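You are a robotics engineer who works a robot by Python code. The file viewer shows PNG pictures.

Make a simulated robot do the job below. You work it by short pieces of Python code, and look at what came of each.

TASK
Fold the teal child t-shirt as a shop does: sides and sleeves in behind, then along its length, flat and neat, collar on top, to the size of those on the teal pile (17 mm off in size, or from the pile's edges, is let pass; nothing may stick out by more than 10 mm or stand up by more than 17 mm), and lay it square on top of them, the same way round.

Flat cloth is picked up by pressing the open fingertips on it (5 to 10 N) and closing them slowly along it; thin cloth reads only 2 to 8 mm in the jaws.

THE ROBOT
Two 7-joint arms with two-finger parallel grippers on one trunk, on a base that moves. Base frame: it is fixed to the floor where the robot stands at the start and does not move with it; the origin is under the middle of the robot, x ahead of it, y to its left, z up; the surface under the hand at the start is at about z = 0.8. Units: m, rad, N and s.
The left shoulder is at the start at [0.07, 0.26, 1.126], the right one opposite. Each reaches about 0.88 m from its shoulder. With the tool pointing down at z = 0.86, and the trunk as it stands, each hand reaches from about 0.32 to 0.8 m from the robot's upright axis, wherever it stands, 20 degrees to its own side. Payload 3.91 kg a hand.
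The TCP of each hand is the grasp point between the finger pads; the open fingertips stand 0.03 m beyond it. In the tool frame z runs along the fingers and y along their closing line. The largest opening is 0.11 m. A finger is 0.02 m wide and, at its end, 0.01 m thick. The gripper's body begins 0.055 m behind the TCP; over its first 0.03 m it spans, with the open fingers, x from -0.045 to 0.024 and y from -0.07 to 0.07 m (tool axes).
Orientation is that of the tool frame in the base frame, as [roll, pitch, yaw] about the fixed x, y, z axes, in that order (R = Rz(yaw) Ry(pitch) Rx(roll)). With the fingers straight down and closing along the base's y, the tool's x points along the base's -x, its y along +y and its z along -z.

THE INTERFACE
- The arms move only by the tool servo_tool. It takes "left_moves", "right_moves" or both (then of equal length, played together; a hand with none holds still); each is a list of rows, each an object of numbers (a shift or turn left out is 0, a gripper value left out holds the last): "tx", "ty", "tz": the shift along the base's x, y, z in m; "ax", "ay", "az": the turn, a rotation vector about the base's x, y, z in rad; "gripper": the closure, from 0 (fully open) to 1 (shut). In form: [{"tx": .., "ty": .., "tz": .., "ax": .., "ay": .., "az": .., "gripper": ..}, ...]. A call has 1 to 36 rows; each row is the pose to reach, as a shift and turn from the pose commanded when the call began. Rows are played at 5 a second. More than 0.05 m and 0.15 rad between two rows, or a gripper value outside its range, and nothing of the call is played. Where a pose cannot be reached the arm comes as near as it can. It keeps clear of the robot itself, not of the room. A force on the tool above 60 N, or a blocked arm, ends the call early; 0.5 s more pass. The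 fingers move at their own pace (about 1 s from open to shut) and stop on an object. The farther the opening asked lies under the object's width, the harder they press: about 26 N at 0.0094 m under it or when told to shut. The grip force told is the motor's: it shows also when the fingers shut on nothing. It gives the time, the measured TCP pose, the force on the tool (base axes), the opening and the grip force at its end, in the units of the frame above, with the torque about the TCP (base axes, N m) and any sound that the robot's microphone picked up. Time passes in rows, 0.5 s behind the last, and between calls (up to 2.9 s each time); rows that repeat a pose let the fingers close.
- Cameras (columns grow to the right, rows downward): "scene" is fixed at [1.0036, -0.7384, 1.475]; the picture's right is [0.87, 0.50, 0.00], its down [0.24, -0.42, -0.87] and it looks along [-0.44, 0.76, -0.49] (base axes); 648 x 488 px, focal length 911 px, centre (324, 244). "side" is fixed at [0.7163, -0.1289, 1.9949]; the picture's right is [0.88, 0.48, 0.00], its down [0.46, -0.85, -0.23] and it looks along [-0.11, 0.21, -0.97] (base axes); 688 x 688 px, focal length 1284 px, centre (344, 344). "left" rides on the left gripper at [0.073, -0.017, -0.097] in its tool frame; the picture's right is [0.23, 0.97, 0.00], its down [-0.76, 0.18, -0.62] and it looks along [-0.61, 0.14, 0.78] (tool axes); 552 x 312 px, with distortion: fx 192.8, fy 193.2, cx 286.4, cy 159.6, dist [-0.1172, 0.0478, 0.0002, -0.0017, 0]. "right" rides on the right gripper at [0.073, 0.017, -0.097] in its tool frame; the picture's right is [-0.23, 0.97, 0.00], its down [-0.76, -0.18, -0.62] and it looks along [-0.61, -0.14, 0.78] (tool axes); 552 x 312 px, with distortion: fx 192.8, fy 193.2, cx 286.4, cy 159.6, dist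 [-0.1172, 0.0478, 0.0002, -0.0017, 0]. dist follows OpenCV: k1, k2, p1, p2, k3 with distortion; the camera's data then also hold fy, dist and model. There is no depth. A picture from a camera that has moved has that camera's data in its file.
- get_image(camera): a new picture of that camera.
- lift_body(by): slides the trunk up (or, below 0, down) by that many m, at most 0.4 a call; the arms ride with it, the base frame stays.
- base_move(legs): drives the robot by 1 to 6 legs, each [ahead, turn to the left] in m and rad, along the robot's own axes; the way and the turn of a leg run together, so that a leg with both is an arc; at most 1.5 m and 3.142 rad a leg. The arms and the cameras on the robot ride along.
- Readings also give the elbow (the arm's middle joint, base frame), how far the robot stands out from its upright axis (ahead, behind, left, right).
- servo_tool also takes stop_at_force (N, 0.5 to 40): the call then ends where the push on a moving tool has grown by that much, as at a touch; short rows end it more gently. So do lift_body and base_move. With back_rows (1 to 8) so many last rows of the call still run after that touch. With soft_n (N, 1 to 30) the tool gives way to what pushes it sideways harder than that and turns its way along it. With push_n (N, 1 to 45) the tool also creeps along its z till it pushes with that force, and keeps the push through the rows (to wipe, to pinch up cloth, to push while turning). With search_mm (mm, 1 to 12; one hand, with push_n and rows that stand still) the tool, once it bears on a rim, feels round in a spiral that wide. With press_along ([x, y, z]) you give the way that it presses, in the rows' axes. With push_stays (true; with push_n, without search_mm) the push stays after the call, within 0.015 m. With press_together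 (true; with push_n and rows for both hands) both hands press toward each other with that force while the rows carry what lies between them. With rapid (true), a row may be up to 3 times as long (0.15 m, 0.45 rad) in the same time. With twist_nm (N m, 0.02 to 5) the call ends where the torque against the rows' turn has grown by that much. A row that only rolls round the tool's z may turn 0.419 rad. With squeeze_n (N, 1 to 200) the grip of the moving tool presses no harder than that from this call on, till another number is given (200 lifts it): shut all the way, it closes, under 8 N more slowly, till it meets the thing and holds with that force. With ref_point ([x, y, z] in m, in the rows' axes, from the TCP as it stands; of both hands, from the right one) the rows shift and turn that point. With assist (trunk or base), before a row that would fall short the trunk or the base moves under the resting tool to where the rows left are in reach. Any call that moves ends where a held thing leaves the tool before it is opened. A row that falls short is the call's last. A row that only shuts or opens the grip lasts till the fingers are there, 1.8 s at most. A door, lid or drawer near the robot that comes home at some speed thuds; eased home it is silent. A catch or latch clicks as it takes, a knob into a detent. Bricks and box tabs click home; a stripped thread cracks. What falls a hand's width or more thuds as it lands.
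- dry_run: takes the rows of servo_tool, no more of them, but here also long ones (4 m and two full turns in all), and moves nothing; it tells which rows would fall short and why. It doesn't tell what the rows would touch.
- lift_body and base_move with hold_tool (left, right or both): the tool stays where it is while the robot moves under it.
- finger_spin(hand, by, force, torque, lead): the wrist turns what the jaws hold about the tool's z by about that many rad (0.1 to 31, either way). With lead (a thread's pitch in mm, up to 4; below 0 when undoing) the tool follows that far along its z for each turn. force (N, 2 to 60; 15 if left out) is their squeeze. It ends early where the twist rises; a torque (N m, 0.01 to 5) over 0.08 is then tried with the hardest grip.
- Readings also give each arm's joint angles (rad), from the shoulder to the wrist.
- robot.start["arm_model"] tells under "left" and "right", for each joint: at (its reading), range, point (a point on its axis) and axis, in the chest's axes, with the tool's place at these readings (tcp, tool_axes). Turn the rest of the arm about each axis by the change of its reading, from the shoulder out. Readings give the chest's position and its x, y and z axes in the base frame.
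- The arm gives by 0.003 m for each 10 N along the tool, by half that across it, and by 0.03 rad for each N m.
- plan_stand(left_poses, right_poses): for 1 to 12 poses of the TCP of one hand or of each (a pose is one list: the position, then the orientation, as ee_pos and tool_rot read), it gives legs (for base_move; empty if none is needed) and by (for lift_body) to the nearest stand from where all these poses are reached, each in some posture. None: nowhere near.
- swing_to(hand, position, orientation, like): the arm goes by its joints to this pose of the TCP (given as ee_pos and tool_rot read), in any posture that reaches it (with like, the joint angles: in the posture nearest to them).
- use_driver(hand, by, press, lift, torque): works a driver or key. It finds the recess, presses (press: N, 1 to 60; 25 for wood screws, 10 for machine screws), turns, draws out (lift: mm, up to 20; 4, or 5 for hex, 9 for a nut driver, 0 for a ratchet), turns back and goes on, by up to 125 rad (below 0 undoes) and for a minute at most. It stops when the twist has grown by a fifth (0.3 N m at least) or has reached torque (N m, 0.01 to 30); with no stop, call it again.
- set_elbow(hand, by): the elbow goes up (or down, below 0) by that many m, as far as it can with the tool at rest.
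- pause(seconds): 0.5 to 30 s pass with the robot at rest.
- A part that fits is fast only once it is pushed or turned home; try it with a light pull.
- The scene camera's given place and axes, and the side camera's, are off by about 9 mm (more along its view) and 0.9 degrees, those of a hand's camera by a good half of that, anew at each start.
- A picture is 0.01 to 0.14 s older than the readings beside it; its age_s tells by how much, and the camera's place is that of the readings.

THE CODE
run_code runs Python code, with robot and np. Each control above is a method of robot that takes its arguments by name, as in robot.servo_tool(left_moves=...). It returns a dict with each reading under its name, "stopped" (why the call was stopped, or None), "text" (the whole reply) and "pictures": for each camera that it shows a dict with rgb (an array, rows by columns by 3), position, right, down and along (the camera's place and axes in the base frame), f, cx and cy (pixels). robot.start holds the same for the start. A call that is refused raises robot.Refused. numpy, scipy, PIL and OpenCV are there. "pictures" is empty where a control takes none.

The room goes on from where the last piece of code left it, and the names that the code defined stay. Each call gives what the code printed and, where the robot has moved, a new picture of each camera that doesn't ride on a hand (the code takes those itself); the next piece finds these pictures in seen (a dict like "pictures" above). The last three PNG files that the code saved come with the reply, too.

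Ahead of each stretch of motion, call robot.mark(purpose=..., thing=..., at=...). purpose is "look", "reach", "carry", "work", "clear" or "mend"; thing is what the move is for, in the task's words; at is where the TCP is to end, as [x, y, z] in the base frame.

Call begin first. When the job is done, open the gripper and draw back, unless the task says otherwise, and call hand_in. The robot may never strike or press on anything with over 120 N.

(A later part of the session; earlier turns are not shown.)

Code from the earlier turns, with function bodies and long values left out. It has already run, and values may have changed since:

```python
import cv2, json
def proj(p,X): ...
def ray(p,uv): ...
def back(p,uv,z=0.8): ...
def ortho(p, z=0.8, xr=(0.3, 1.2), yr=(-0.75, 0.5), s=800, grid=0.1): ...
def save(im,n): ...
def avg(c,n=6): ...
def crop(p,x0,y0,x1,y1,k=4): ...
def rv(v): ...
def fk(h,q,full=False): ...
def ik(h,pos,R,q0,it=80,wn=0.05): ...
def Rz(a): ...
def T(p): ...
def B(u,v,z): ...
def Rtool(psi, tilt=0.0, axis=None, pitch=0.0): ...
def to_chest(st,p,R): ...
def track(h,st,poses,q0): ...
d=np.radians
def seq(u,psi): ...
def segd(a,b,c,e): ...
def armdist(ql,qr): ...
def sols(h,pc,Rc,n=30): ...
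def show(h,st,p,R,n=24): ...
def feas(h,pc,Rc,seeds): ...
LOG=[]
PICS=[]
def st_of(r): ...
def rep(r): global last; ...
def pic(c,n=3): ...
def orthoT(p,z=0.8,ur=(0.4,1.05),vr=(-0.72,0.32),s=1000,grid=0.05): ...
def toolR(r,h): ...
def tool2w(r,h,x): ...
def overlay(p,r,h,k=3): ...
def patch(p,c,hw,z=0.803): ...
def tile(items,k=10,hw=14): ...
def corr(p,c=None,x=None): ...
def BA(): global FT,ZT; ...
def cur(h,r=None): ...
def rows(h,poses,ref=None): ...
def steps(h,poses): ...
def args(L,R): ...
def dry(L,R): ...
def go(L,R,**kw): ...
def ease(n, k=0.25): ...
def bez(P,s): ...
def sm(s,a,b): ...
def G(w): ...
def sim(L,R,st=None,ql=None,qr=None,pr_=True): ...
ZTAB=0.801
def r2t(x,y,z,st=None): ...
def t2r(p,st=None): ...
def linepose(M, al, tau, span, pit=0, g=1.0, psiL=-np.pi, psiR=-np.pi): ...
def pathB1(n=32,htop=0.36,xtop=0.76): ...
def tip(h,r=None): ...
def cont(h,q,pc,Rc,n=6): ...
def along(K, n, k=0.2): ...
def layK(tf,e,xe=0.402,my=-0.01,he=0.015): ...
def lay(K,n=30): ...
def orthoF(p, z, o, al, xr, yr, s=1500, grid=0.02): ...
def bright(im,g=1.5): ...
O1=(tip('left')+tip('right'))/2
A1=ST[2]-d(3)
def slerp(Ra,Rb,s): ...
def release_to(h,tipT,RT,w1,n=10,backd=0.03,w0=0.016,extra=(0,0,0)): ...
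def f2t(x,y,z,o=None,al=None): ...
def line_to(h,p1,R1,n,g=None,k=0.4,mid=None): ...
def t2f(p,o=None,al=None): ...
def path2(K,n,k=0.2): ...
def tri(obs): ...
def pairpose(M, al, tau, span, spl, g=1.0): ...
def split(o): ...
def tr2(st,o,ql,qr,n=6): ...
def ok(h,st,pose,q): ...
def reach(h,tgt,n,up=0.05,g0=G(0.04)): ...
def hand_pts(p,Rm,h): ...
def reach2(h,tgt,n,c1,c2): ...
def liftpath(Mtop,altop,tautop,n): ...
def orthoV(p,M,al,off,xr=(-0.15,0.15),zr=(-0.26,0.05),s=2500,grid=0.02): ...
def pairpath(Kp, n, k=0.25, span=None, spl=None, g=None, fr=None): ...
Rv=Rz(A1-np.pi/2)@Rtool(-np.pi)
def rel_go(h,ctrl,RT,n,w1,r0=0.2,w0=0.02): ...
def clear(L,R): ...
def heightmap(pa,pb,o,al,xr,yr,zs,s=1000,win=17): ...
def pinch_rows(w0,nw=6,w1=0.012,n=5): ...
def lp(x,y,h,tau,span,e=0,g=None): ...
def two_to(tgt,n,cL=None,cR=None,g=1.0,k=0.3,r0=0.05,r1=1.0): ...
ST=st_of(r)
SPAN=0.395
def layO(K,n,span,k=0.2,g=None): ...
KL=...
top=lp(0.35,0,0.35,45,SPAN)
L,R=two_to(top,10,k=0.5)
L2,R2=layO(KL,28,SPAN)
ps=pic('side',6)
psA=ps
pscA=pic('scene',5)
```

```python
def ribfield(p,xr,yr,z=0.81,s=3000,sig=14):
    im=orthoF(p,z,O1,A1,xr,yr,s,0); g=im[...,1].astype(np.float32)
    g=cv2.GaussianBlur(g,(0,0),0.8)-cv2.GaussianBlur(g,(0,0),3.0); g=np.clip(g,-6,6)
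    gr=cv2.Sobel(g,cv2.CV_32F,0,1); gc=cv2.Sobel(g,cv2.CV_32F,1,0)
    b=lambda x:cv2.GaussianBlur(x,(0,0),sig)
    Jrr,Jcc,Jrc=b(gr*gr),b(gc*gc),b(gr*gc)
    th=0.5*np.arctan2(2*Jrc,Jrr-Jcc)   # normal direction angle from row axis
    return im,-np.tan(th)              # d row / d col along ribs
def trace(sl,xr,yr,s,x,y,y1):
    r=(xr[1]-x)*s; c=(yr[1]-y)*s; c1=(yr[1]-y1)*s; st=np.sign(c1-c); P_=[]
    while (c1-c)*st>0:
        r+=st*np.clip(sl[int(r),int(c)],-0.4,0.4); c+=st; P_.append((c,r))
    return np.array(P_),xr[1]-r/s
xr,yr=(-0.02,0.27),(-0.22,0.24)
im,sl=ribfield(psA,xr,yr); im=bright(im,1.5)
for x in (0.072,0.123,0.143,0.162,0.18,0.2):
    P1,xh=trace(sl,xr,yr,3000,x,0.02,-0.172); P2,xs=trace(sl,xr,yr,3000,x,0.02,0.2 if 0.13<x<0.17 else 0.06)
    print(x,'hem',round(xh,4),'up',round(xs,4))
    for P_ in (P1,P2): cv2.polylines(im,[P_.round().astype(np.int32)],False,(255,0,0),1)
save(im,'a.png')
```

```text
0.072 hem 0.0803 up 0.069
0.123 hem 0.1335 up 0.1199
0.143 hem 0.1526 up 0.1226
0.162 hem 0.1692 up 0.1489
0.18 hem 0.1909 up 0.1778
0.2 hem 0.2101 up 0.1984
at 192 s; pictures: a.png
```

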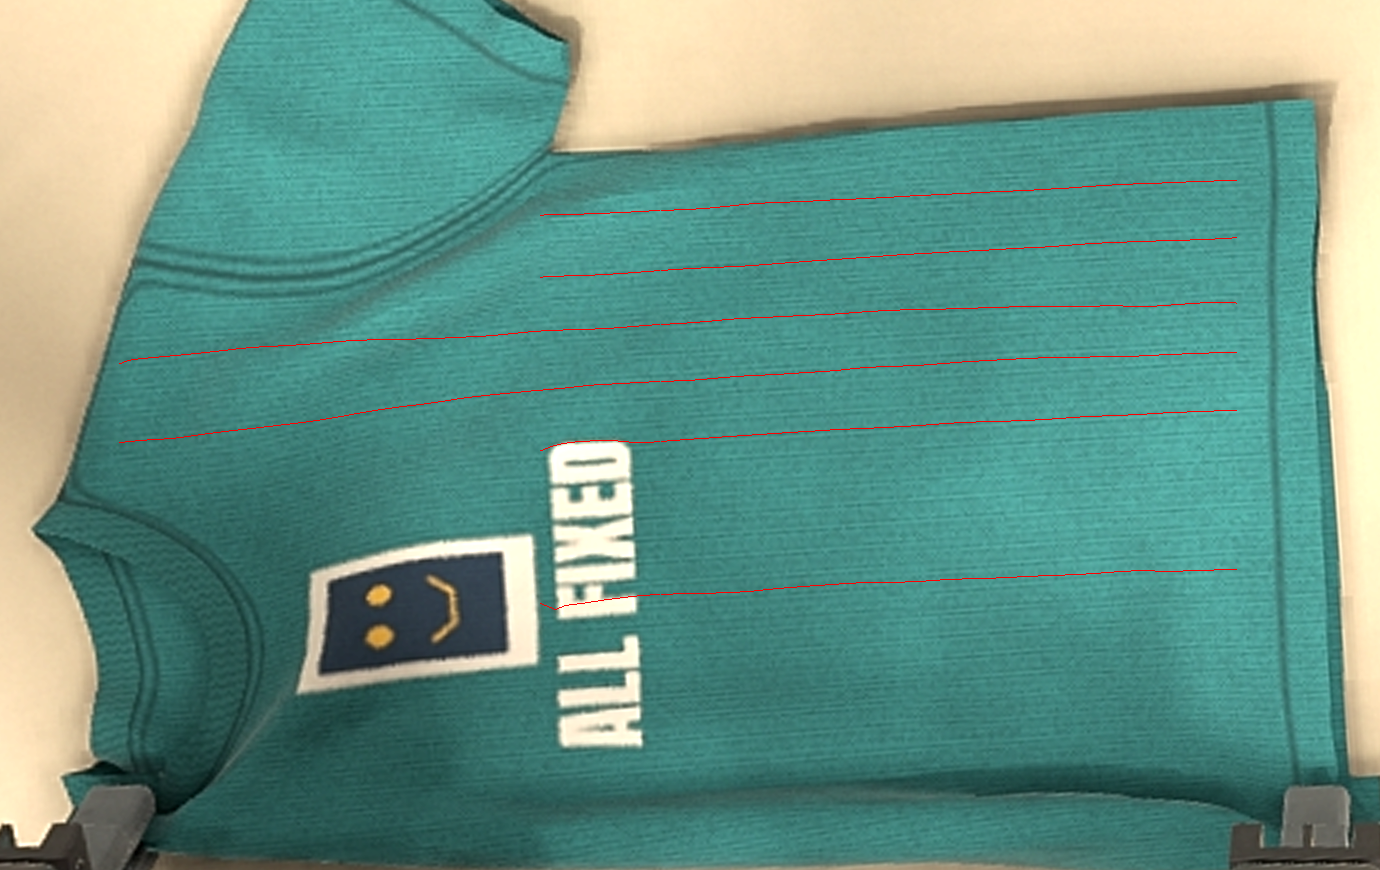

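```python
tL=f2t(0.129,0.194,ZTAB+0.016); tR=f2t(0.170,-0.184,ZTAB+0.016)
RL=Rz(d(4))@Rv; RR=Rz(d(2))@Rv
L=rel_go('left',[tL+[0,0,0.09],tL],RL,14,0.04,r0=0.1); R=rel_go('right',[tR+[0,0,0.09],tR],RR,14,0.04,r0=0.1)
print(steps('left',L),steps('right',R),robot.dry_run(**args(L,R))['text'])
print([np.round(t2f(p+Rm[:,2]*0.03),3) for p,Rm,g in L])
```

```text
(np.float64(0.019720048131862265), 0.04635236083726845) (np.float64(0.02546357807991393), 0.04577972359497227) every row is in reach
[array([0.   , 0.197, 0.815]), array([0.   , 0.197, 0.817]), array([0.   , 0.197, 0.821]), array([0.002, 0.197, 0.83 ]), array([0.006, 0.197, 0.841]), array([0.016, 0.197, 0.854]), array([0.03 , 0.196, 0.865]), array([0.047, 0.196, 0.873]), array([0.065, 0.196, 0.876]), array([0.083, 0.195, 0.876]), array([0.099, 0.195, 0.871]), array([0.113, 0.194, 0.86 ]), array([0.123, 0.194, 0.846]), array([0.127, 0.194, 0.833]), array([0.129, 0.194, 0.822]), array([0.129, 0.194, 0.817])]
at 192 s; pictures: scene, side
```

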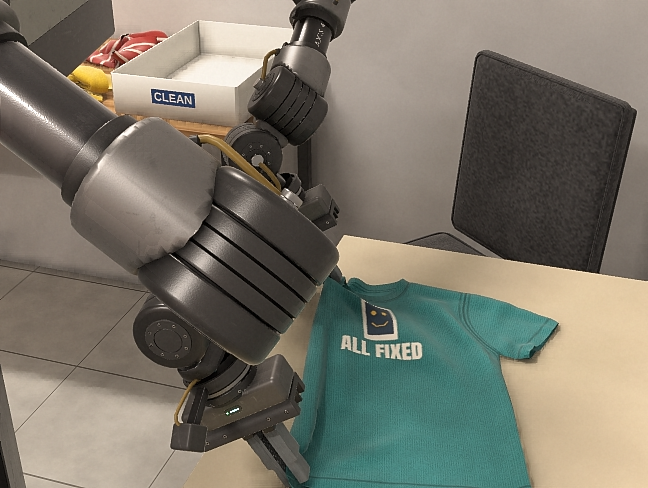

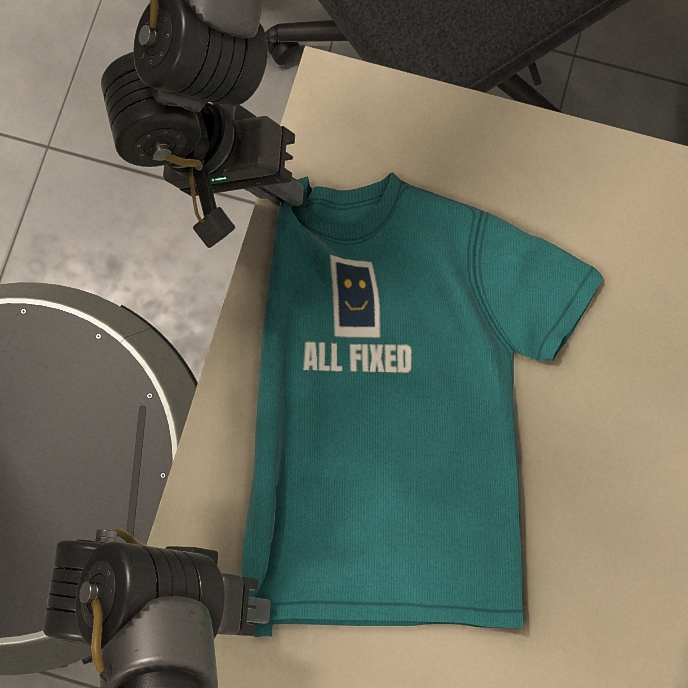

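```python
def rel_go2(h,ctrl,RT,n,w1,r0=0.15,w0=0.016,w2=0.026,bk=0.05):
    p0,Ra=cur(h); t0=p0+Ra[:,2]*0.03; o=[(p0,Ra,G(w0)),(p0-Ra[:,2]*0.001,Ra,G(w2))]
    for s,s2 in zip(ease(n,0.3),ease(n,0.12)):
        t=bez([t0-Ra[:,2]*0.001,t0-Ra[:,2]*bk]+list(ctrl),s); Rm=slerp(Ra,RT,float(np.clip((s2-r0)/(1-r0),0,1)))
        o.append((t-Rm[:,2]*0.03,Rm,G(w2+(w1-w2)*sm(s,0.3,0.8))))
    return o
L=rel_go2('left',[tip('left')+[0,0,0.09],tL+[0,0,0.09],tL],RL,15,0.04); R=rel_go2('right',[tip('right')+[0,0,0.09],tR+[0,0,0.09],tR],RR,15,0.04)
print(steps('left',L),steps('right',R),robot.dry_run(**args(L,R))['text'])
robot.mark(purpose='reach',thing='teal t-shirt: first side fold line at shoulder and hem',at=B(*R[-1][0]).tolist())
go(L,R)
ps=pic('side',4); pl_=pic('left'); pr_=pic('right')
def mark_pts(im,pts,xr,yr,s,col=(255,255,0)):
    im=im.copy()
    for x,y in pts: cv2.drawMarker(im,(int(round((yr[1]-y)*s)),int(round((xr[1]-x)*s))),col,cv2.MARKER_CROSS,14,1)
    return im
save(bright(orthoF(ps,0.806,O1,A1,(-0.06,0.34),(-0.26,0.3),s=1700),1.3),'a.png')
a=mark_pts(bright(orthoF(pl_,0.806,O1,A1,(0.03,0.23),(0.12,0.26),s=3200,grid=0.01),1.4),[t2f(tip('left'))[:2]],(0.03,0.23),(0.12,0.26),3200)
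b=mark_pts(bright(orthoF(pr_,0.806,O1,A1,(0.06,0.26),(-0.25,-0.11),s=3200,grid=0.01),1.4),[t2f(tip('right'))[:2]],(0.06,0.26),(-0.25,-0.11),3200)
save(np.hstack([a,b]),'b.png')
save(np.vstack([cv2.resize(pl_['rgb'],None,fx=1.6,fy=1.6),cv2.resize(pr_['rgb'],None,fx=1.6,fy=1.6)]),'c.png')
```

```text
(np.float64(0.023887687928743483), 0.046047992174526375) (np.float64(0.029954493294750882), 0.04547911510384863) every row is in reach
t=196.2 stopped=None stand [ 0.159 -0.168  0.209  1.35 ]
  left T [0.634 0.142 0.847] rot [-3.14, 0.003, -1.087] F [0.0, -0.2, 0.3] w 0.0392 g 0.1 q [ 1.25  0.38 -1.88  1.33 -1.09 -0.2  -2.13]
  right T [ 0.753 -0.22   0.847] rot [3.138, 0.002, -1.115] F [0.7, -0.2, 0.0] w 0.0389 g 0.0 q [ 1.28  0.23 -1.96  1.09 -1.04 -0.04  0.87]
at 196 s; pictures: scene, side, a.png, b.png, c.png
```

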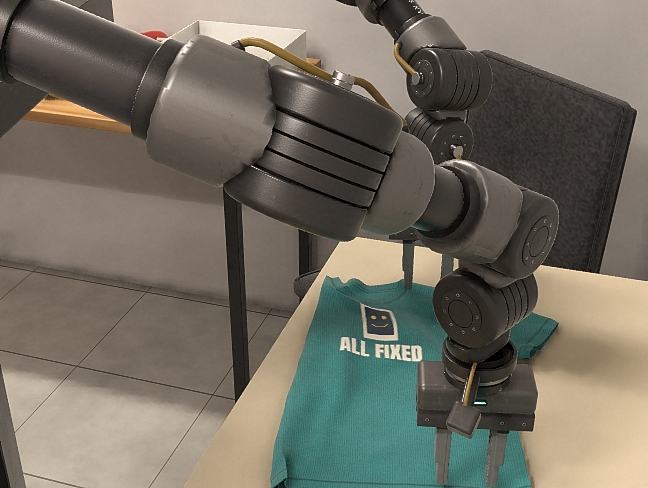

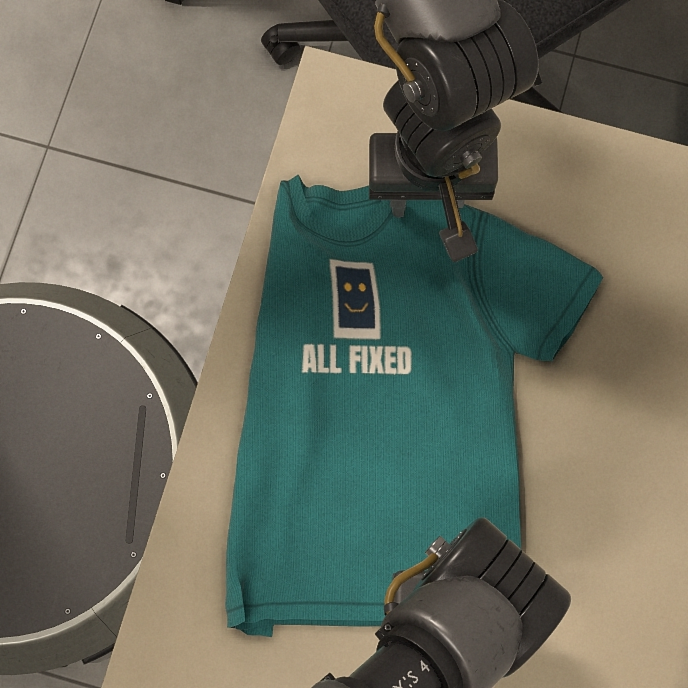

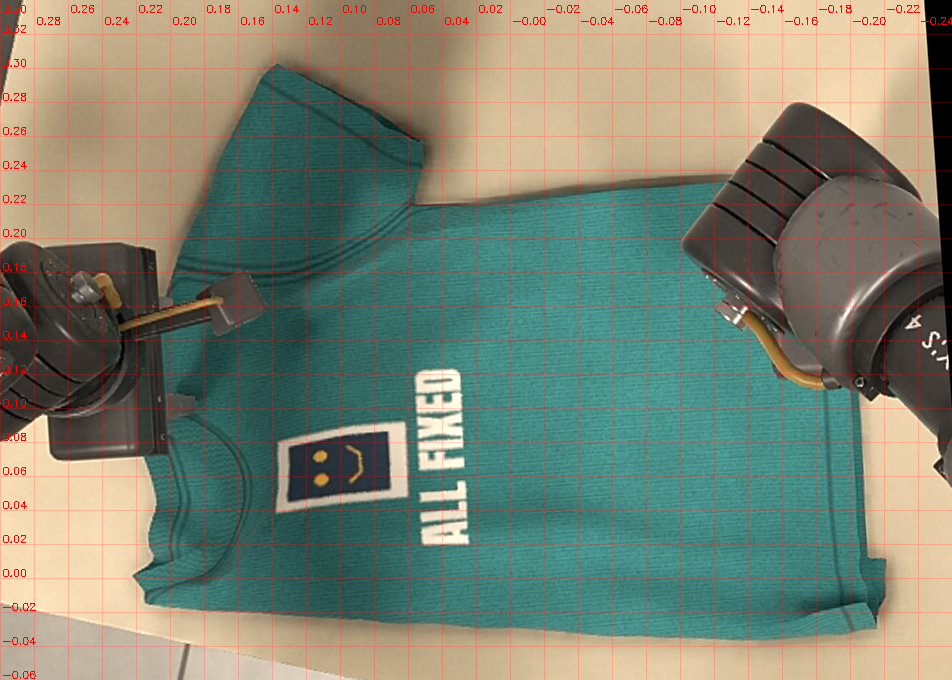

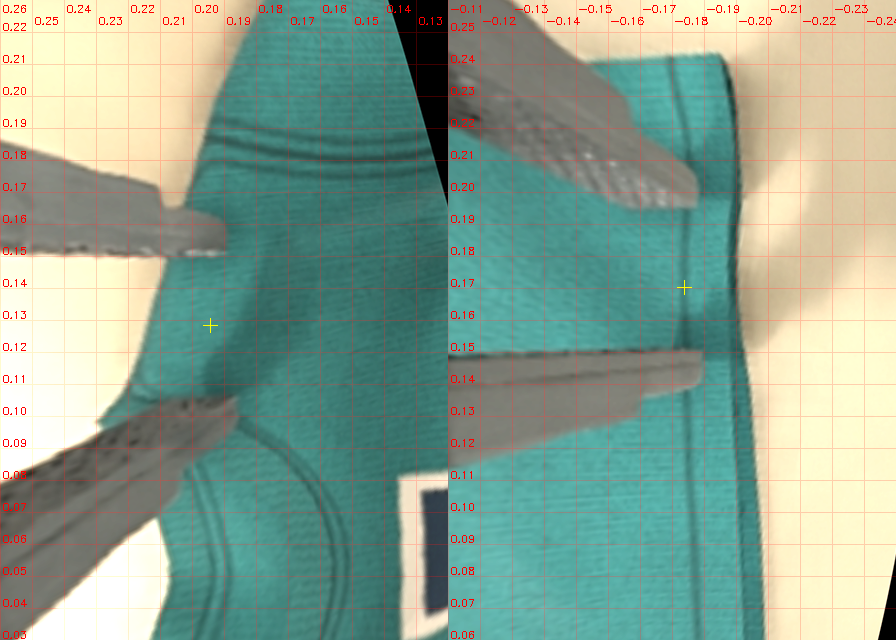

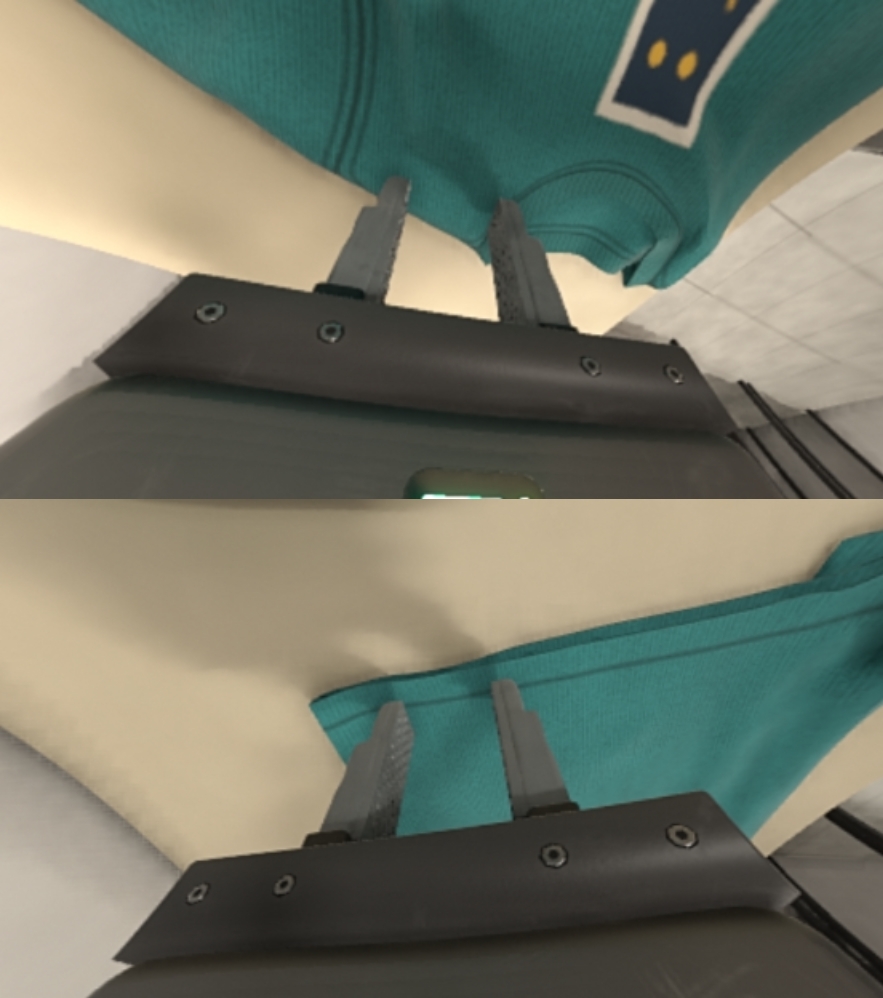

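```python
robot.mark(purpose='reach',thing='teal t-shirt: pinch the first side fold line',at=B(tR[0],tR[1],0.833).tolist())
pr=pinch_rows(0.04,nw=7)
r=robot.servo_tool(left_moves=pr,right_moves=pr,push_n=7); rep(r)
ps=pic('side',2); pl_=pic('left'); pr_=pic('right')
save(np.vstack([cv2.resize(pl_['rgb'],None,fx=1.6,fy=1.6),cv2.resize(pr_['rgb'],None,fx=1.6,fy=1.6)]),'c.png')
```

```text
t=205.2 stopped=None stand [ 0.159 -0.168  0.209  1.35 ]
  left T [0.634 0.141 0.833] rot [-3.138, -0.005, -1.084] F [-0.3, -1.3, 7.0] w 0.0045 g 4.6 q [ 1.22  0.37 -1.89  1.28 -1.05 -0.19 -2.16]
  right T [ 0.752 -0.22   0.833] rot [-3.14, 0.0, -1.113] F [-0.1, 0.3, 7.7] w 0.0042 g 3.0 q [ 1.25  0.21 -1.97  1.03 -1.02 -0.04  0.84]
at 205 s; pictures: scene, side, c.png
```

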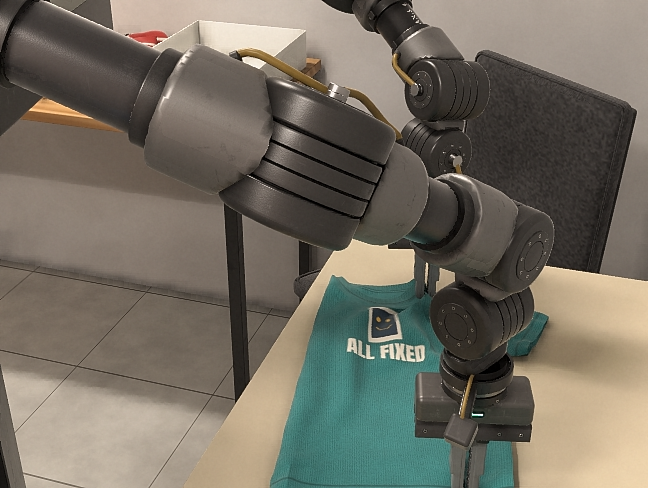

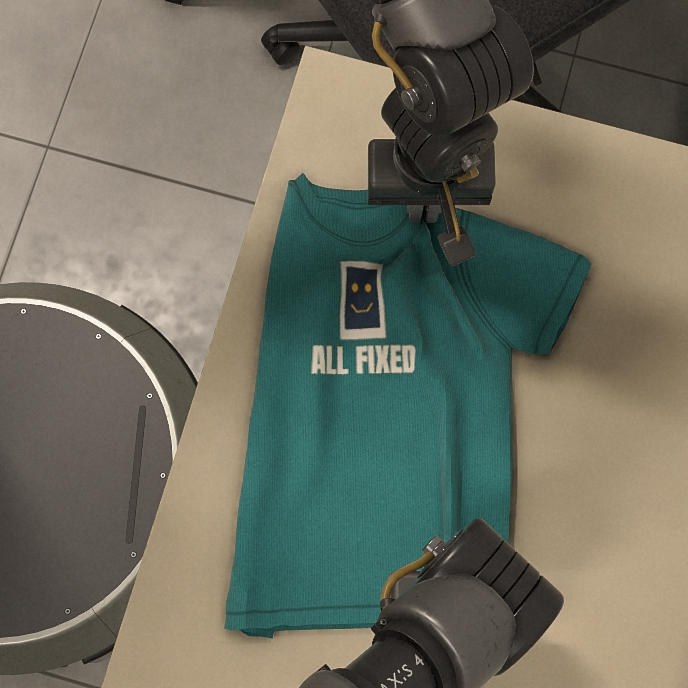

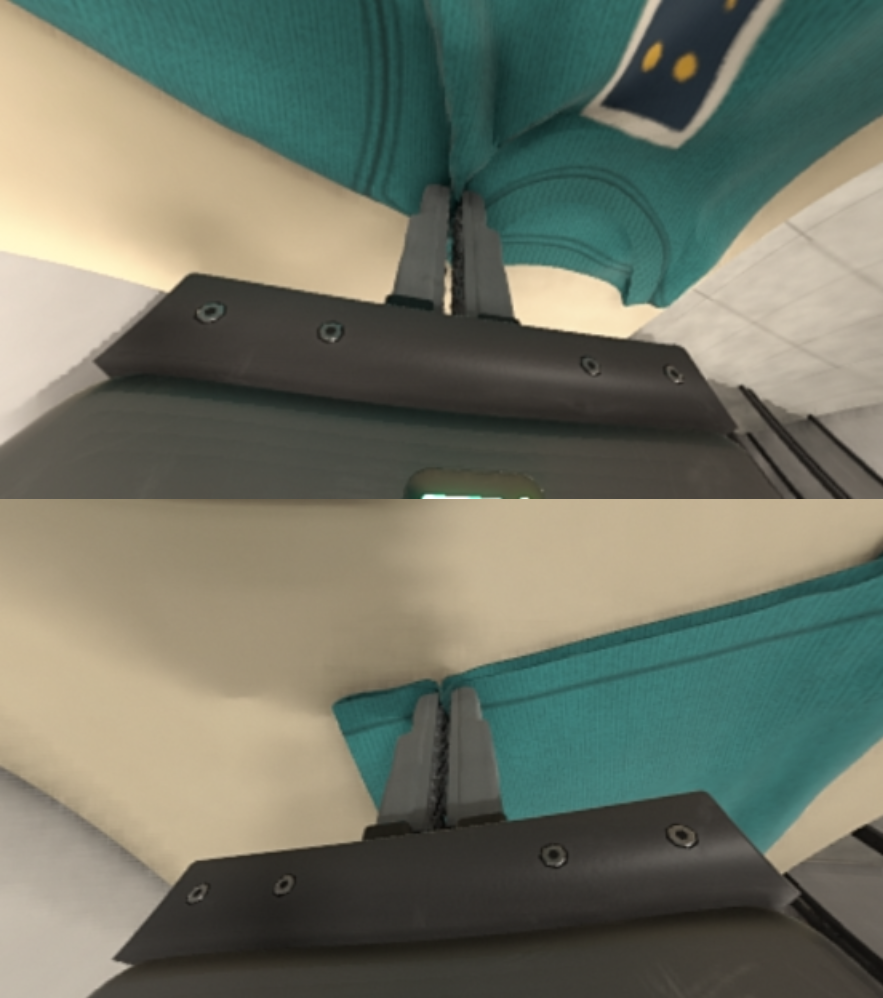

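```python
print(np.linalg.norm(tip('left')-tip('right')))
SPAN=0.386
top=lp(0.235,0.0,0.375,40,SPAN)
L,R=two_to(top,22,cL=[(0,0,0.2)],cR=[(0,0,0.2)],r0=0.2)
print(steps('left',L),steps('right',R),[round(np.linalg.norm(a[0]-b[0]),3) for a,b in zip(L,R)][::3])
t=robot.dry_run(**args(L,R))['text']; print(t)
if t=='every row is in reach':
    robot.mark(purpose='work',thing='teal t-shirt: lift by the first side fold',at=B(*top[1][0]).tolist())
    go(L,R)
    ps=pic('side',3); psc=pic('scene',3); pl_=pic('left'); pr_=pic('right')
    save(bright(crop(ps,470,0,688,688,2),1.5),'a.png')
    save(bright(crop(psc,450,0,640,440,3),1.4),'b.png')
    save(np.vstack([cv2.resize(pl_['rgb'],None,fx=1.6,fy=1.6),cv2.resize(pr_['rgb'],None,fx=1.6,fy=1.6)]),'c.png')
```

```text
0.379252121314455
(np.float64(0.02342165848355765), 0.07830978092920535) (np.float64(0.023331582846350257), 0.07832307844271294) [np.float64(0.379), np.float64(0.379), np.float64(0.38), np.float64(0.38), np.float64(0.381), np.float64(0.383), np.float64(0.385), np.float64(0.386)]
every row is in reach
t=209.9 stopped=None stand [ 0.159 -0.168  0.209  1.351]
  left T [0.721 0.159 1.196] rot [-2.449, 0.005, -1.14] F [-0.5, -0.2, 0.1] w 0.0042 g 4.0 q [ 1.93  0.52 -1.89  1.95 -1.23 -0.45 -1.74]
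  right T [ 0.8   -0.22   1.196] rot [-2.445, 0.0, -1.152] F [0.5, -1.0, -0.1] w 0.0025 g 26.4 q [ 1.92  0.47 -1.87  1.94 -1.25 -0.45  1.45]
at 211 s; pictures: scene, side, a.png, b.png, c.png
```

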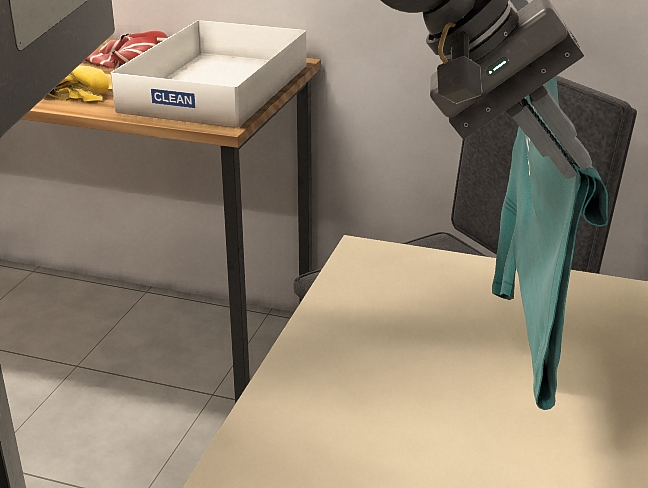

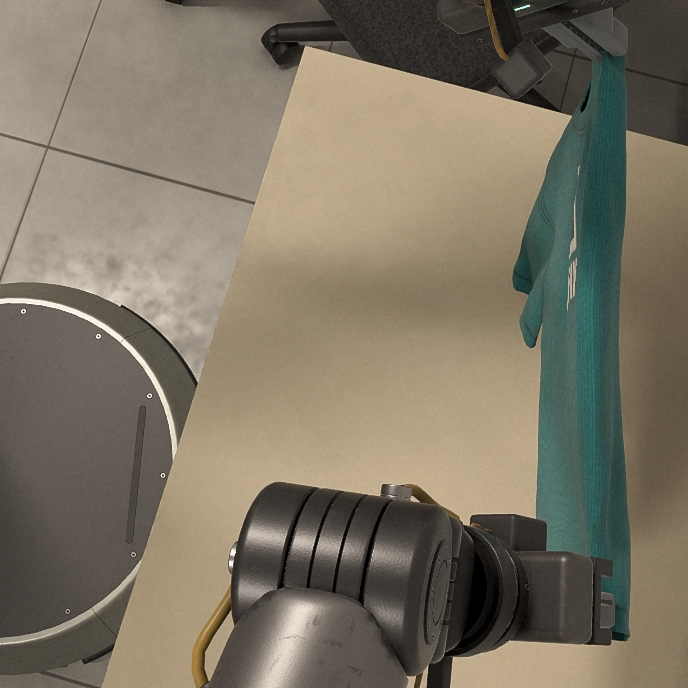

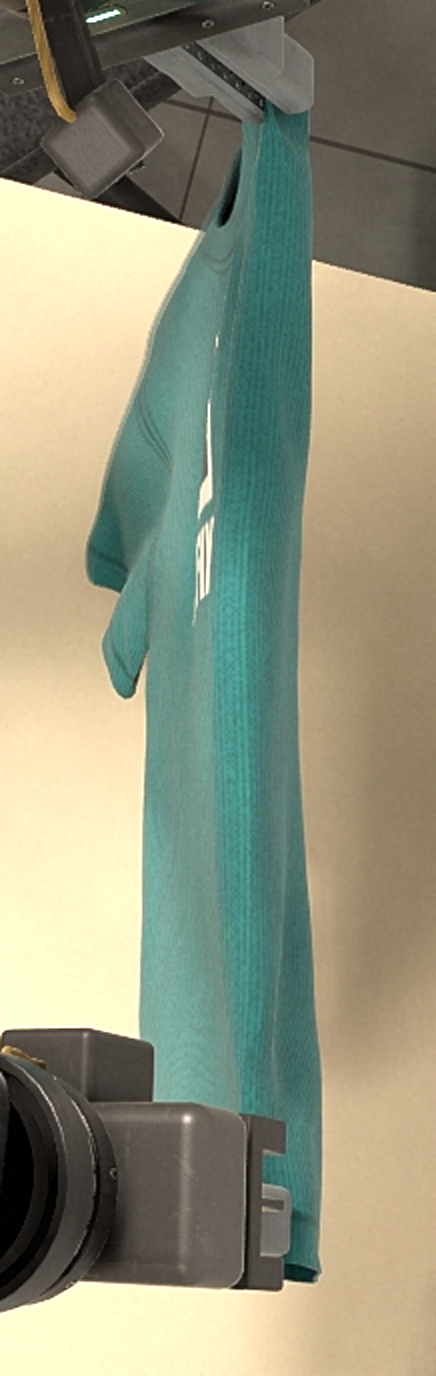

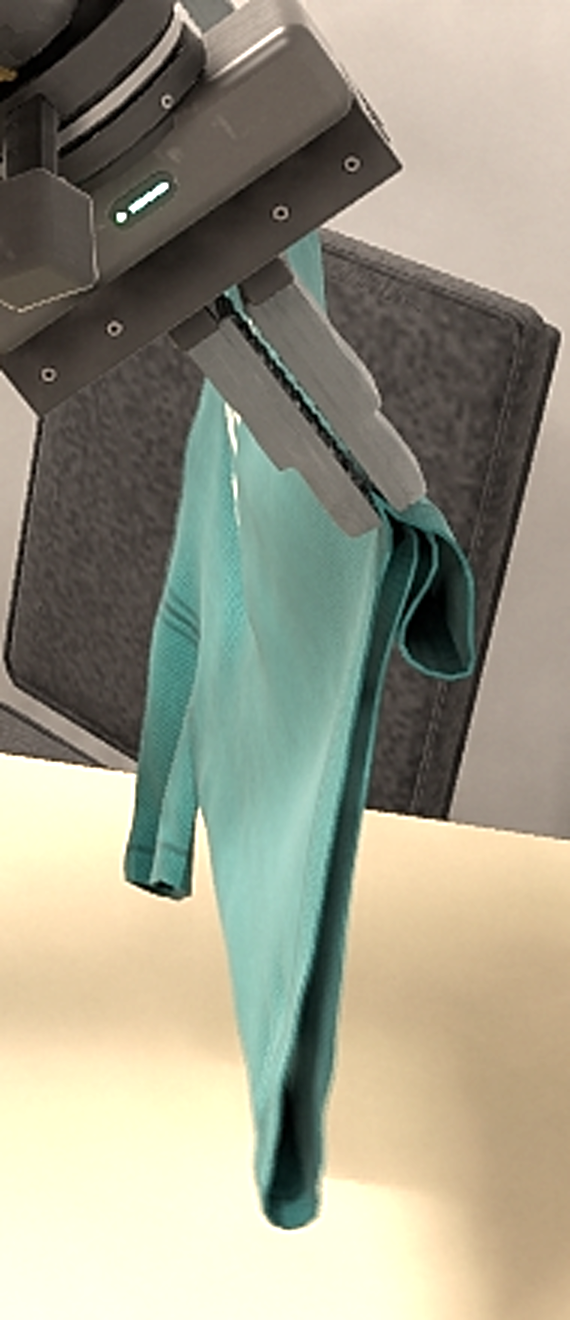

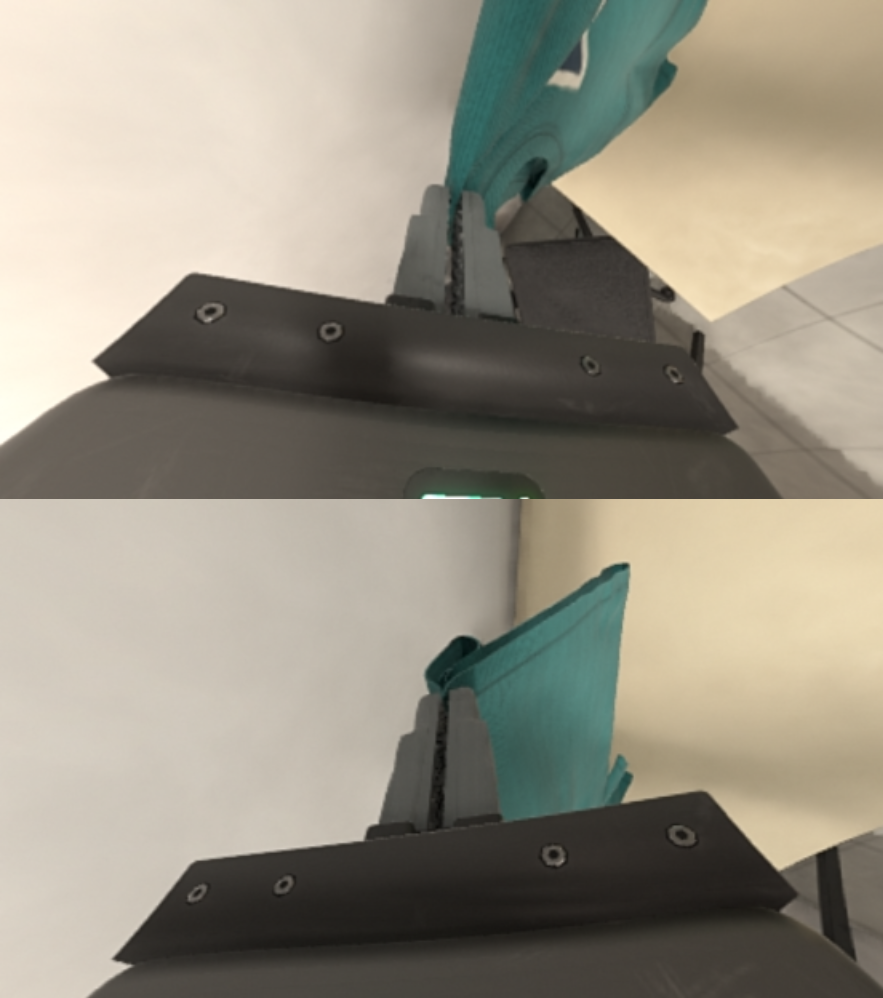

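```python
for a_,b_ in (((493,294),(514,290)),((511,299),(531,347))):
    X,e=tri([(psc,np.array([a_],float)),(ps,np.array([b_],float))]); print(t2f(X),e)
X,e=tri([(psc,np.array([[546.,409.]])),(pr_,np.array([[391,40.]]))]); print(t2f(X),e)
print(t2f(tip('left')),t2f(tip('right')))
r=robot.pause(seconds=0.5) if False else None
save(bright(orthoV(ps,(tip('left')+tip('right'))/2,ST[2]-np.pi/2,0.0,xr=(-0.25,0.25),zr=(-0.38,0.05),s=1600),1.4),'a.png')
```

```text
[0.211 0.101 0.866] [array([[0.3, 0. ]]), array([[-0.4, -0. ]])]
[0.225 0.041 0.897] [array([[-0.4,  0. ]]), array([[0.5, 0.1]])]
[ 0.234 -0.204  0.928] [array([[-1.7,  0.3]]), array([[-1.2,  0.2]])]
[0.236 0.194 1.173] [ 0.235 -0.193  1.173]
at 211 s; pictures: a.png
```

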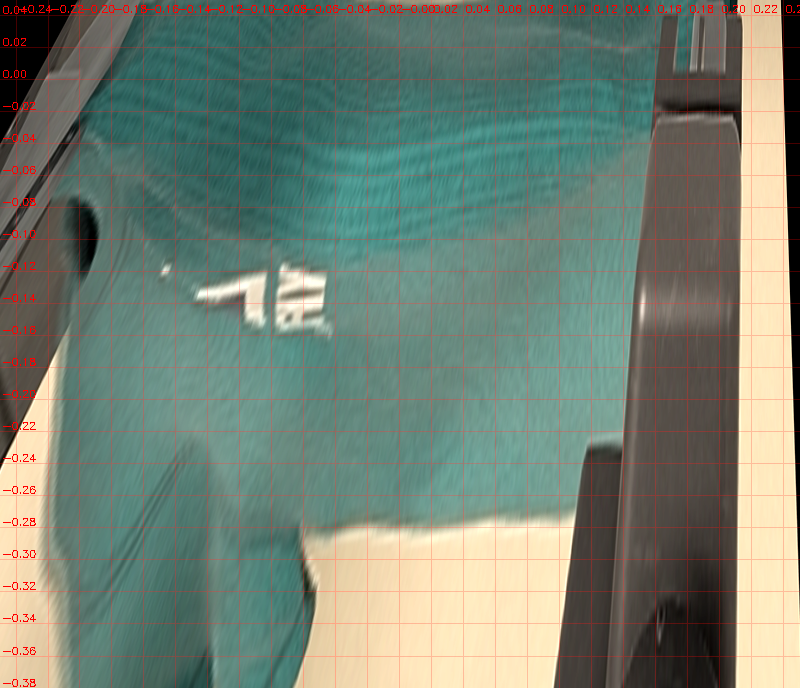

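```python
SPAN=0.388
KL=[(0.355,0.345,45,0,0),(0.348,0.325,44,0,0),(0.324,0.298,42,0,0),(0.178,0.15,32,0,0),(0.078,0.055,30,0,0),(0.042,0.026,30,0,0),(0.008,0.014,30,0,0)]
top=lp(0.355,0,0.345,45,SPAN)
L,R=two_to(top,11,k=0.5)
L2,R2=layO(KL,24,SPAN)
t=robot.dry_run(**args(L+L2,R+R2))['text']; print(t)
if t=='every row is in reach':
    L2,R2=layO(KL,30,SPAN)
    robot.mark(purpose='work',thing='teal t-shirt: lay face down with the first side folded in',at=B(*R2[-1][0]).tolist())
    go(L,R); go(L2,R2)
    ps=pic('side',4)
    save(bright(orthoF(ps,0.806,O1,A1,(-0.06,0.4),(-0.26,0.28),s=1800),1.4),'a.png')
```

```text
every row is in reach
t=213.3 stopped=None stand [ 0.159 -0.168  0.209  1.351]
  left T [0.835 0.183 1.167] rot [-2.358, -0.003, -1.154] F [-0.2, -0.1, -0.1] w 0.0042 g 4.4 q [ 1.78  0.45 -1.91  1.5  -0.92 -0.46 -2.17]
  right T [ 0.915 -0.197  1.167] rot [-2.363, 0.009, -1.152] F [0.3, -1.1, -0.2] w 0.0025 g 26.0 q [ 1.78  0.4  -1.9   1.48 -0.95 -0.46  1.03]
t=219.8 stopped=None stand [ 0.159 -0.168  0.209  1.351]
  left T [0.502 0.114 0.841] rot [-2.616, 0.002, -1.145] F [0.1, -0.1, 0.6] w 0.0042 g 3.4 q [ 1.16  0.5  -2.22  2.03 -0.7  -1.19 -1.89]
  right T [ 0.581 -0.266  0.841] rot [-2.616, -0.004, -1.145] F [0.3, -0.8, 0.1] w 0.0025 g 26.3 q [ 1.15  0.4  -2.19  2.   -0.92 -1.2   1.48]
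at 220 s; pictures: scene, side, a.png
```

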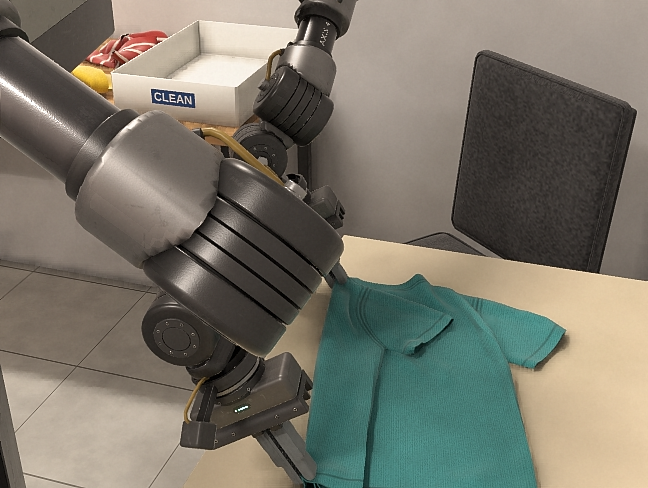

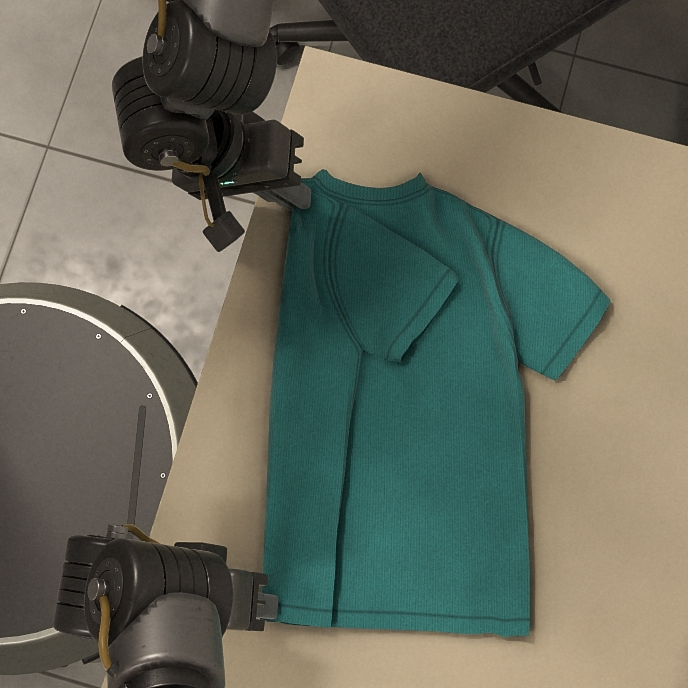

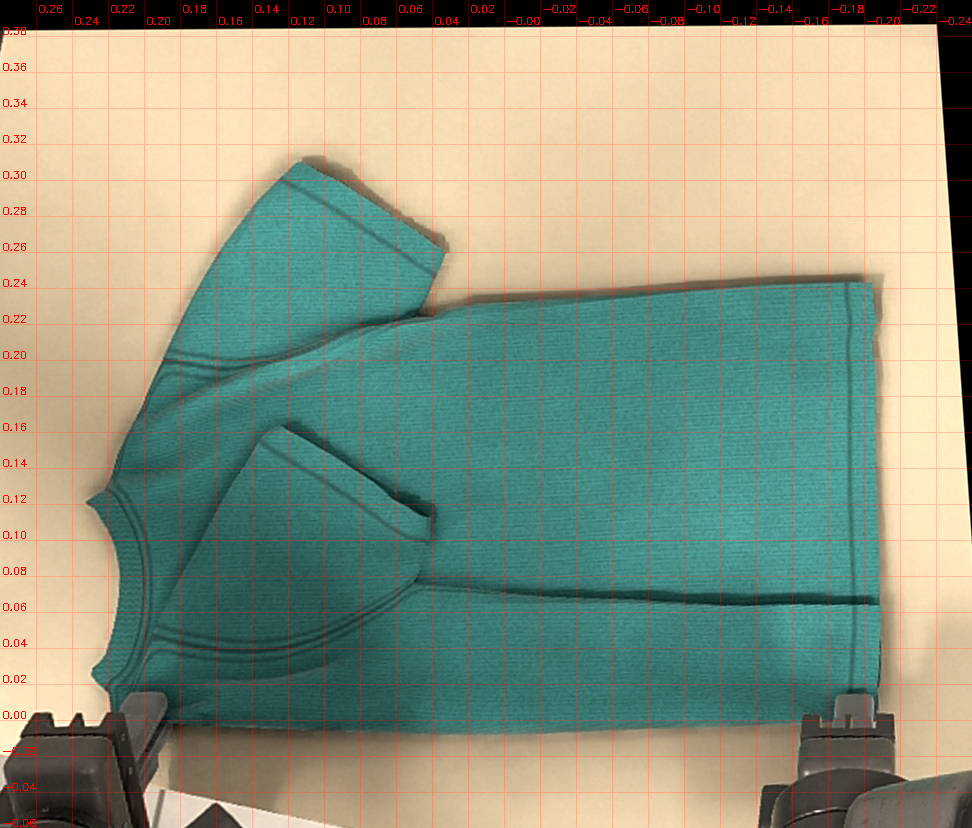

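```python
psB=pic('side',6); pscB=pic('scene',5)
idx=[(i,round(p['state']['clock'],1)) for i,p in enumerate(PICS) if p['cam']=='side']; print(idx)
for r in LOG:
    if r['clock']<137: print(round(r['clock'],1),np.round(t2f(tip('left',r)),3),np.round(t2f(tip('right',r)),3),r['left_width'],r['right_width'],np.round(np.degrees(np.arccos(-cur('left',r)[1][2,2]))),np.round(st_of(r),2))
```

```text
[(16, 42.9), (18, 46.4), (24, 48.4), (27, 58.9), (30, 63.3), (34, 68.4), (38, 71.6), (42, 74.0), (46, 78.1), (50, 87.7), (54, 94.0), (58, 99.8), (75, 121.7), (80, 135.9), (84, 154.5), (86, 154.5), (95, 177.3), (98, 177.3), (100, 182.1), (104, 191.8), (105, 191.8), (107, 196.2), (110, 205.2), (113, 209.9), (117, 219.8), (118, 219.8)]
3.8 [ 0.125 -0.368  1.019] [-0.288 -0.492  1.038] 0.11 0.11 0.0 [ 0.16 -0.17 -0.83  1.13]
7.1 [0.151 0.289 1.019] [ 0.071 -0.134  1.038] 0.11 0.11 0.0 [ 0.16 -0.17  0.26  1.13]
12.9 [-0.042 -0.071  0.811] [ 0.314 -0.147  0.811] 0.0451 0.0451 0.0 [ 0.16 -0.17  0.26  1.13]
23.7 [-0.043 -0.072  0.803] [ 0.315 -0.147  0.803] 0.0059 0.0039 0.0 [ 0.16 -0.17  0.26  1.13]
25.9 [-0.042 -0.072  0.939] [ 0.316 -0.147  0.938] 0.0056 0.0039 0.0 [ 0.16 -0.17  0.26  1.27]
26.7 [-0.042 -0.072  0.94 ] [ 0.315 -0.147  0.939] 0.0056 0.0039 0.0 [ 0.16 -0.17  0.26  1.27]
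28.3 [-0.042 -0.073  1.024] [ 0.316 -0.147  1.023] 0.0056 0.0039 0.0 [ 0.16 -0.17  0.26  1.35]
35.4 [0.342 0.202 1.157] [ 0.362 -0.163  1.156] 0.0036 0.0036 45.0 [ 0.16 -0.17  0.26  1.35]
42.9 [0.    0.182 0.816] [-0.    -0.182  0.815] 0.0036 0.0036 30.0 [ 0.16 -0.17  0.26  1.35]
46.4 [0.027 0.201 0.861] [ 0.047 -0.167  0.861] 0.0459 0.0456 0.0 [ 0.16 -0.17  0.26  1.35]
48.4 [0.167 0.181 0.861] [ 0.167 -0.186  0.861] 0.0459 0.0456 0.0 [ 0.28 -0.14  0.21  1.35]
49.5 [0.161 0.18  0.813] [ 0.16  -0.188  0.812] 0.0459 0.0456 0.0 [ 0.28 -0.14  0.21  1.35]
58.9 [0.161 0.179 0.803] [ 0.16  -0.188  0.802] 0.0042 0.0039 0.0 [ 0.28 -0.14  0.21  1.35]
63.3 [0.001 0.18  0.971] [ 0.007 -0.188  0.971] 0.0039 0.0039 33.0 [ 0.28 -0.14  0.21  1.35]
68.4 [0.078 0.179 0.889] [ 0.082 -0.188  0.889] 0.0039 0.0039 33.0 [ 0.28 -0.14  0.21  1.35]
71.6 [0.148 0.18  0.816] [ 0.153 -0.187  0.816] 0.0039 0.0039 33.0 [ 0.28 -0.14  0.21  1.35]
74.0 [0.178 0.17  0.866] [ 0.178 -0.18   0.866] 0.04 0.0403 20.0 [ 0.28 -0.14  0.21  1.35]
78.1 [ 0.151 -0.018  0.826] [ 0.008 -0.022  0.826] 0.0501 0.0504 5.0 [ 0.28 -0.14  0.21  1.35]
87.7 [ 0.149 -0.019  0.804] [ 0.01  -0.022  0.805] 0.0087 0.0073 5.0 [ 0.28 -0.14  0.21  1.35]
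94.0 [ 0.272 -0.168  1.093] [ 0.136 -0.193  1.093] 0.0078 0.007 25.0 [ 0.28 -0.14  0.21  1.35]
99.8 [ 0.155 -0.013  0.975] [ 0.015 -0.016  0.975] 0.0078 0.007 5.0 [ 0.28 -0.14  0.21  1.35]
102.2 [ 0.156 -0.076  0.973] [ 0.017 -0.08   0.973] 0.0078 0.007 5.0 [ 0.28 -0.14  0.21  1.35]
106.1 [ 0.155 -0.023  0.896] [ 0.015 -0.026  0.895] 0.0078 0.007 5.0 [ 0.28 -0.14  0.21  1.35]
110.6 [ 0.194 -0.114  1.029] [ 0.055 -0.116  1.03 ] 0.0078 0.007 13.0 [ 0.28 -0.14  0.21  1.35]
116.1 [0.195 0.067 0.832] [0.056 0.065 0.832] 0.0078 0.007 5.0 [ 0.28 -0.14  0.21  1.35]
121.7 [ 0.225 -0.1    0.88 ] [ 0.07  -0.33   0.959] 0.0409 0.0398 0.0 [ 0.28 -0.14  0.21  1.35]
123.5 [ 0.197 -0.11   0.816] [ 0.07 -0.33  0.96] 0.0378 0.0398 0.0 [ 0.28 -0.14  0.21  1.35]
131.3 [ 0.197 -0.11   0.803] [ 0.069 -0.33   0.96 ] 0.0036 0.0398 0.0 [ 0.28 -0.14  0.21  1.35]
135.9 [ 0.197 -0.108  0.813] [ 0.07 -0.33  0.96] 0.0375 0.0398 0.0 [ 0.28 -0.14  0.21  1.35]
at 220 s; pictures: none, as the robot has not moved
```

```python
for h in ('left','right'): print([j['range'] for j in robot.start['arm_model'][h]['joints']] if 'joints' in robot.start['arm_model'][h] else robot.start['arm_model'][h])
save(bright(orthoF(psB,0.806,O1,A1,(-0.03,0.33),(0.0,0.26),s=3000,grid=0.01),1.5),'a.png')
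save(bright(crop(pscB,290,260,580,488,4),1.3),'c.png')
```

```text
{'at': [2.28097, 0.42551, -2.26299, 1.53327, -1.24651, 0.64822, 2.55813], 'range': [[-1.15192, 2.96706], [-0.40143, 2.56563], [-2.56563, 2.56563], [0.03491, 2.51327], [-1.46608, 1.46608], [-2.00713, 2.00713], [-3.00197, 3.00197]], 'point': [[0.0698, 0.1877, 0.0001], [0.0698, 0.2601, 0.0001], [0.1482, 0.307, 0.0675], [0.3515, 0.3946, 0.2163], [0.5305, 0.2492, 0.176], [0.5696, 0.2749, 0.1142], [0.5696, 0.275, 0.0592]], 'axis': [[0.0, -1.0, -0.0001], [-0.6521, 0.0, 0.7582], [-0.6905, -0.4128, -0.5939], [0.3022, 0.5813, -0.7555], [-0.6654, -0.4388, -0.6039], [-0.5507, 0.8347, 0.0002], [0.0001, -0.0002, 1.0]], 'slides': [False, False, False, False, False, False, False], 'tcp': [0.5696, 0.275, -0.0758], 'tool_axes': [[-1.0, 0.0002, 0.0001], [0.0002, 1.0, 0.0002], [-0.0001, 0.0002, -1.0]]}
{'at': [2.61572, 0.14643, -2.48133, 1.96175, -0.57962, 0.73304, -3.01104], 'range': [[-1.15192, 2.96706], [-0.40143, 2.56563], [-2.56563, 2.56563], [0.03491, 2.51327], [-1.46608, 1.46608], [-2.00713, 2.00713], [-3.00197, 3.00197]], 'point': [[0.0698, -0.1879, 0.0001], [0.0698, -0.2602, 0.0001], [0.1262, -0.2768, 0.0972], [0.2802, -0.2966, 0.314], [0.4154, -0.1505, 0.1907], [0.4668, -0.1437, 0.1331], [0.4669, -0.1436, 0.0781]], 'axis': [[0.0, -1.0, -0.0001], [0.865, 0.0, -0.5018], [0.4964, -0.1459, 0.8557], [-0.4728, 0.7813, 0.4075], [0.7364, 0.0963, 0.6697], [-0.1304, 0.9915, 0.0008], [0.0006, 0.0009, -1.0]], 'slides': [False, False, False, False, False, False, False], 'tcp': [0.467, -0.1435, -0.0569], 'tool_axes': [[-1.0, -0.0003, -0.0006], [-0.0003, 1.0, 0.0009], [0.0006, 0.0009, -1.0]]}
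at 220 s; pictures: a.png, c.png
```

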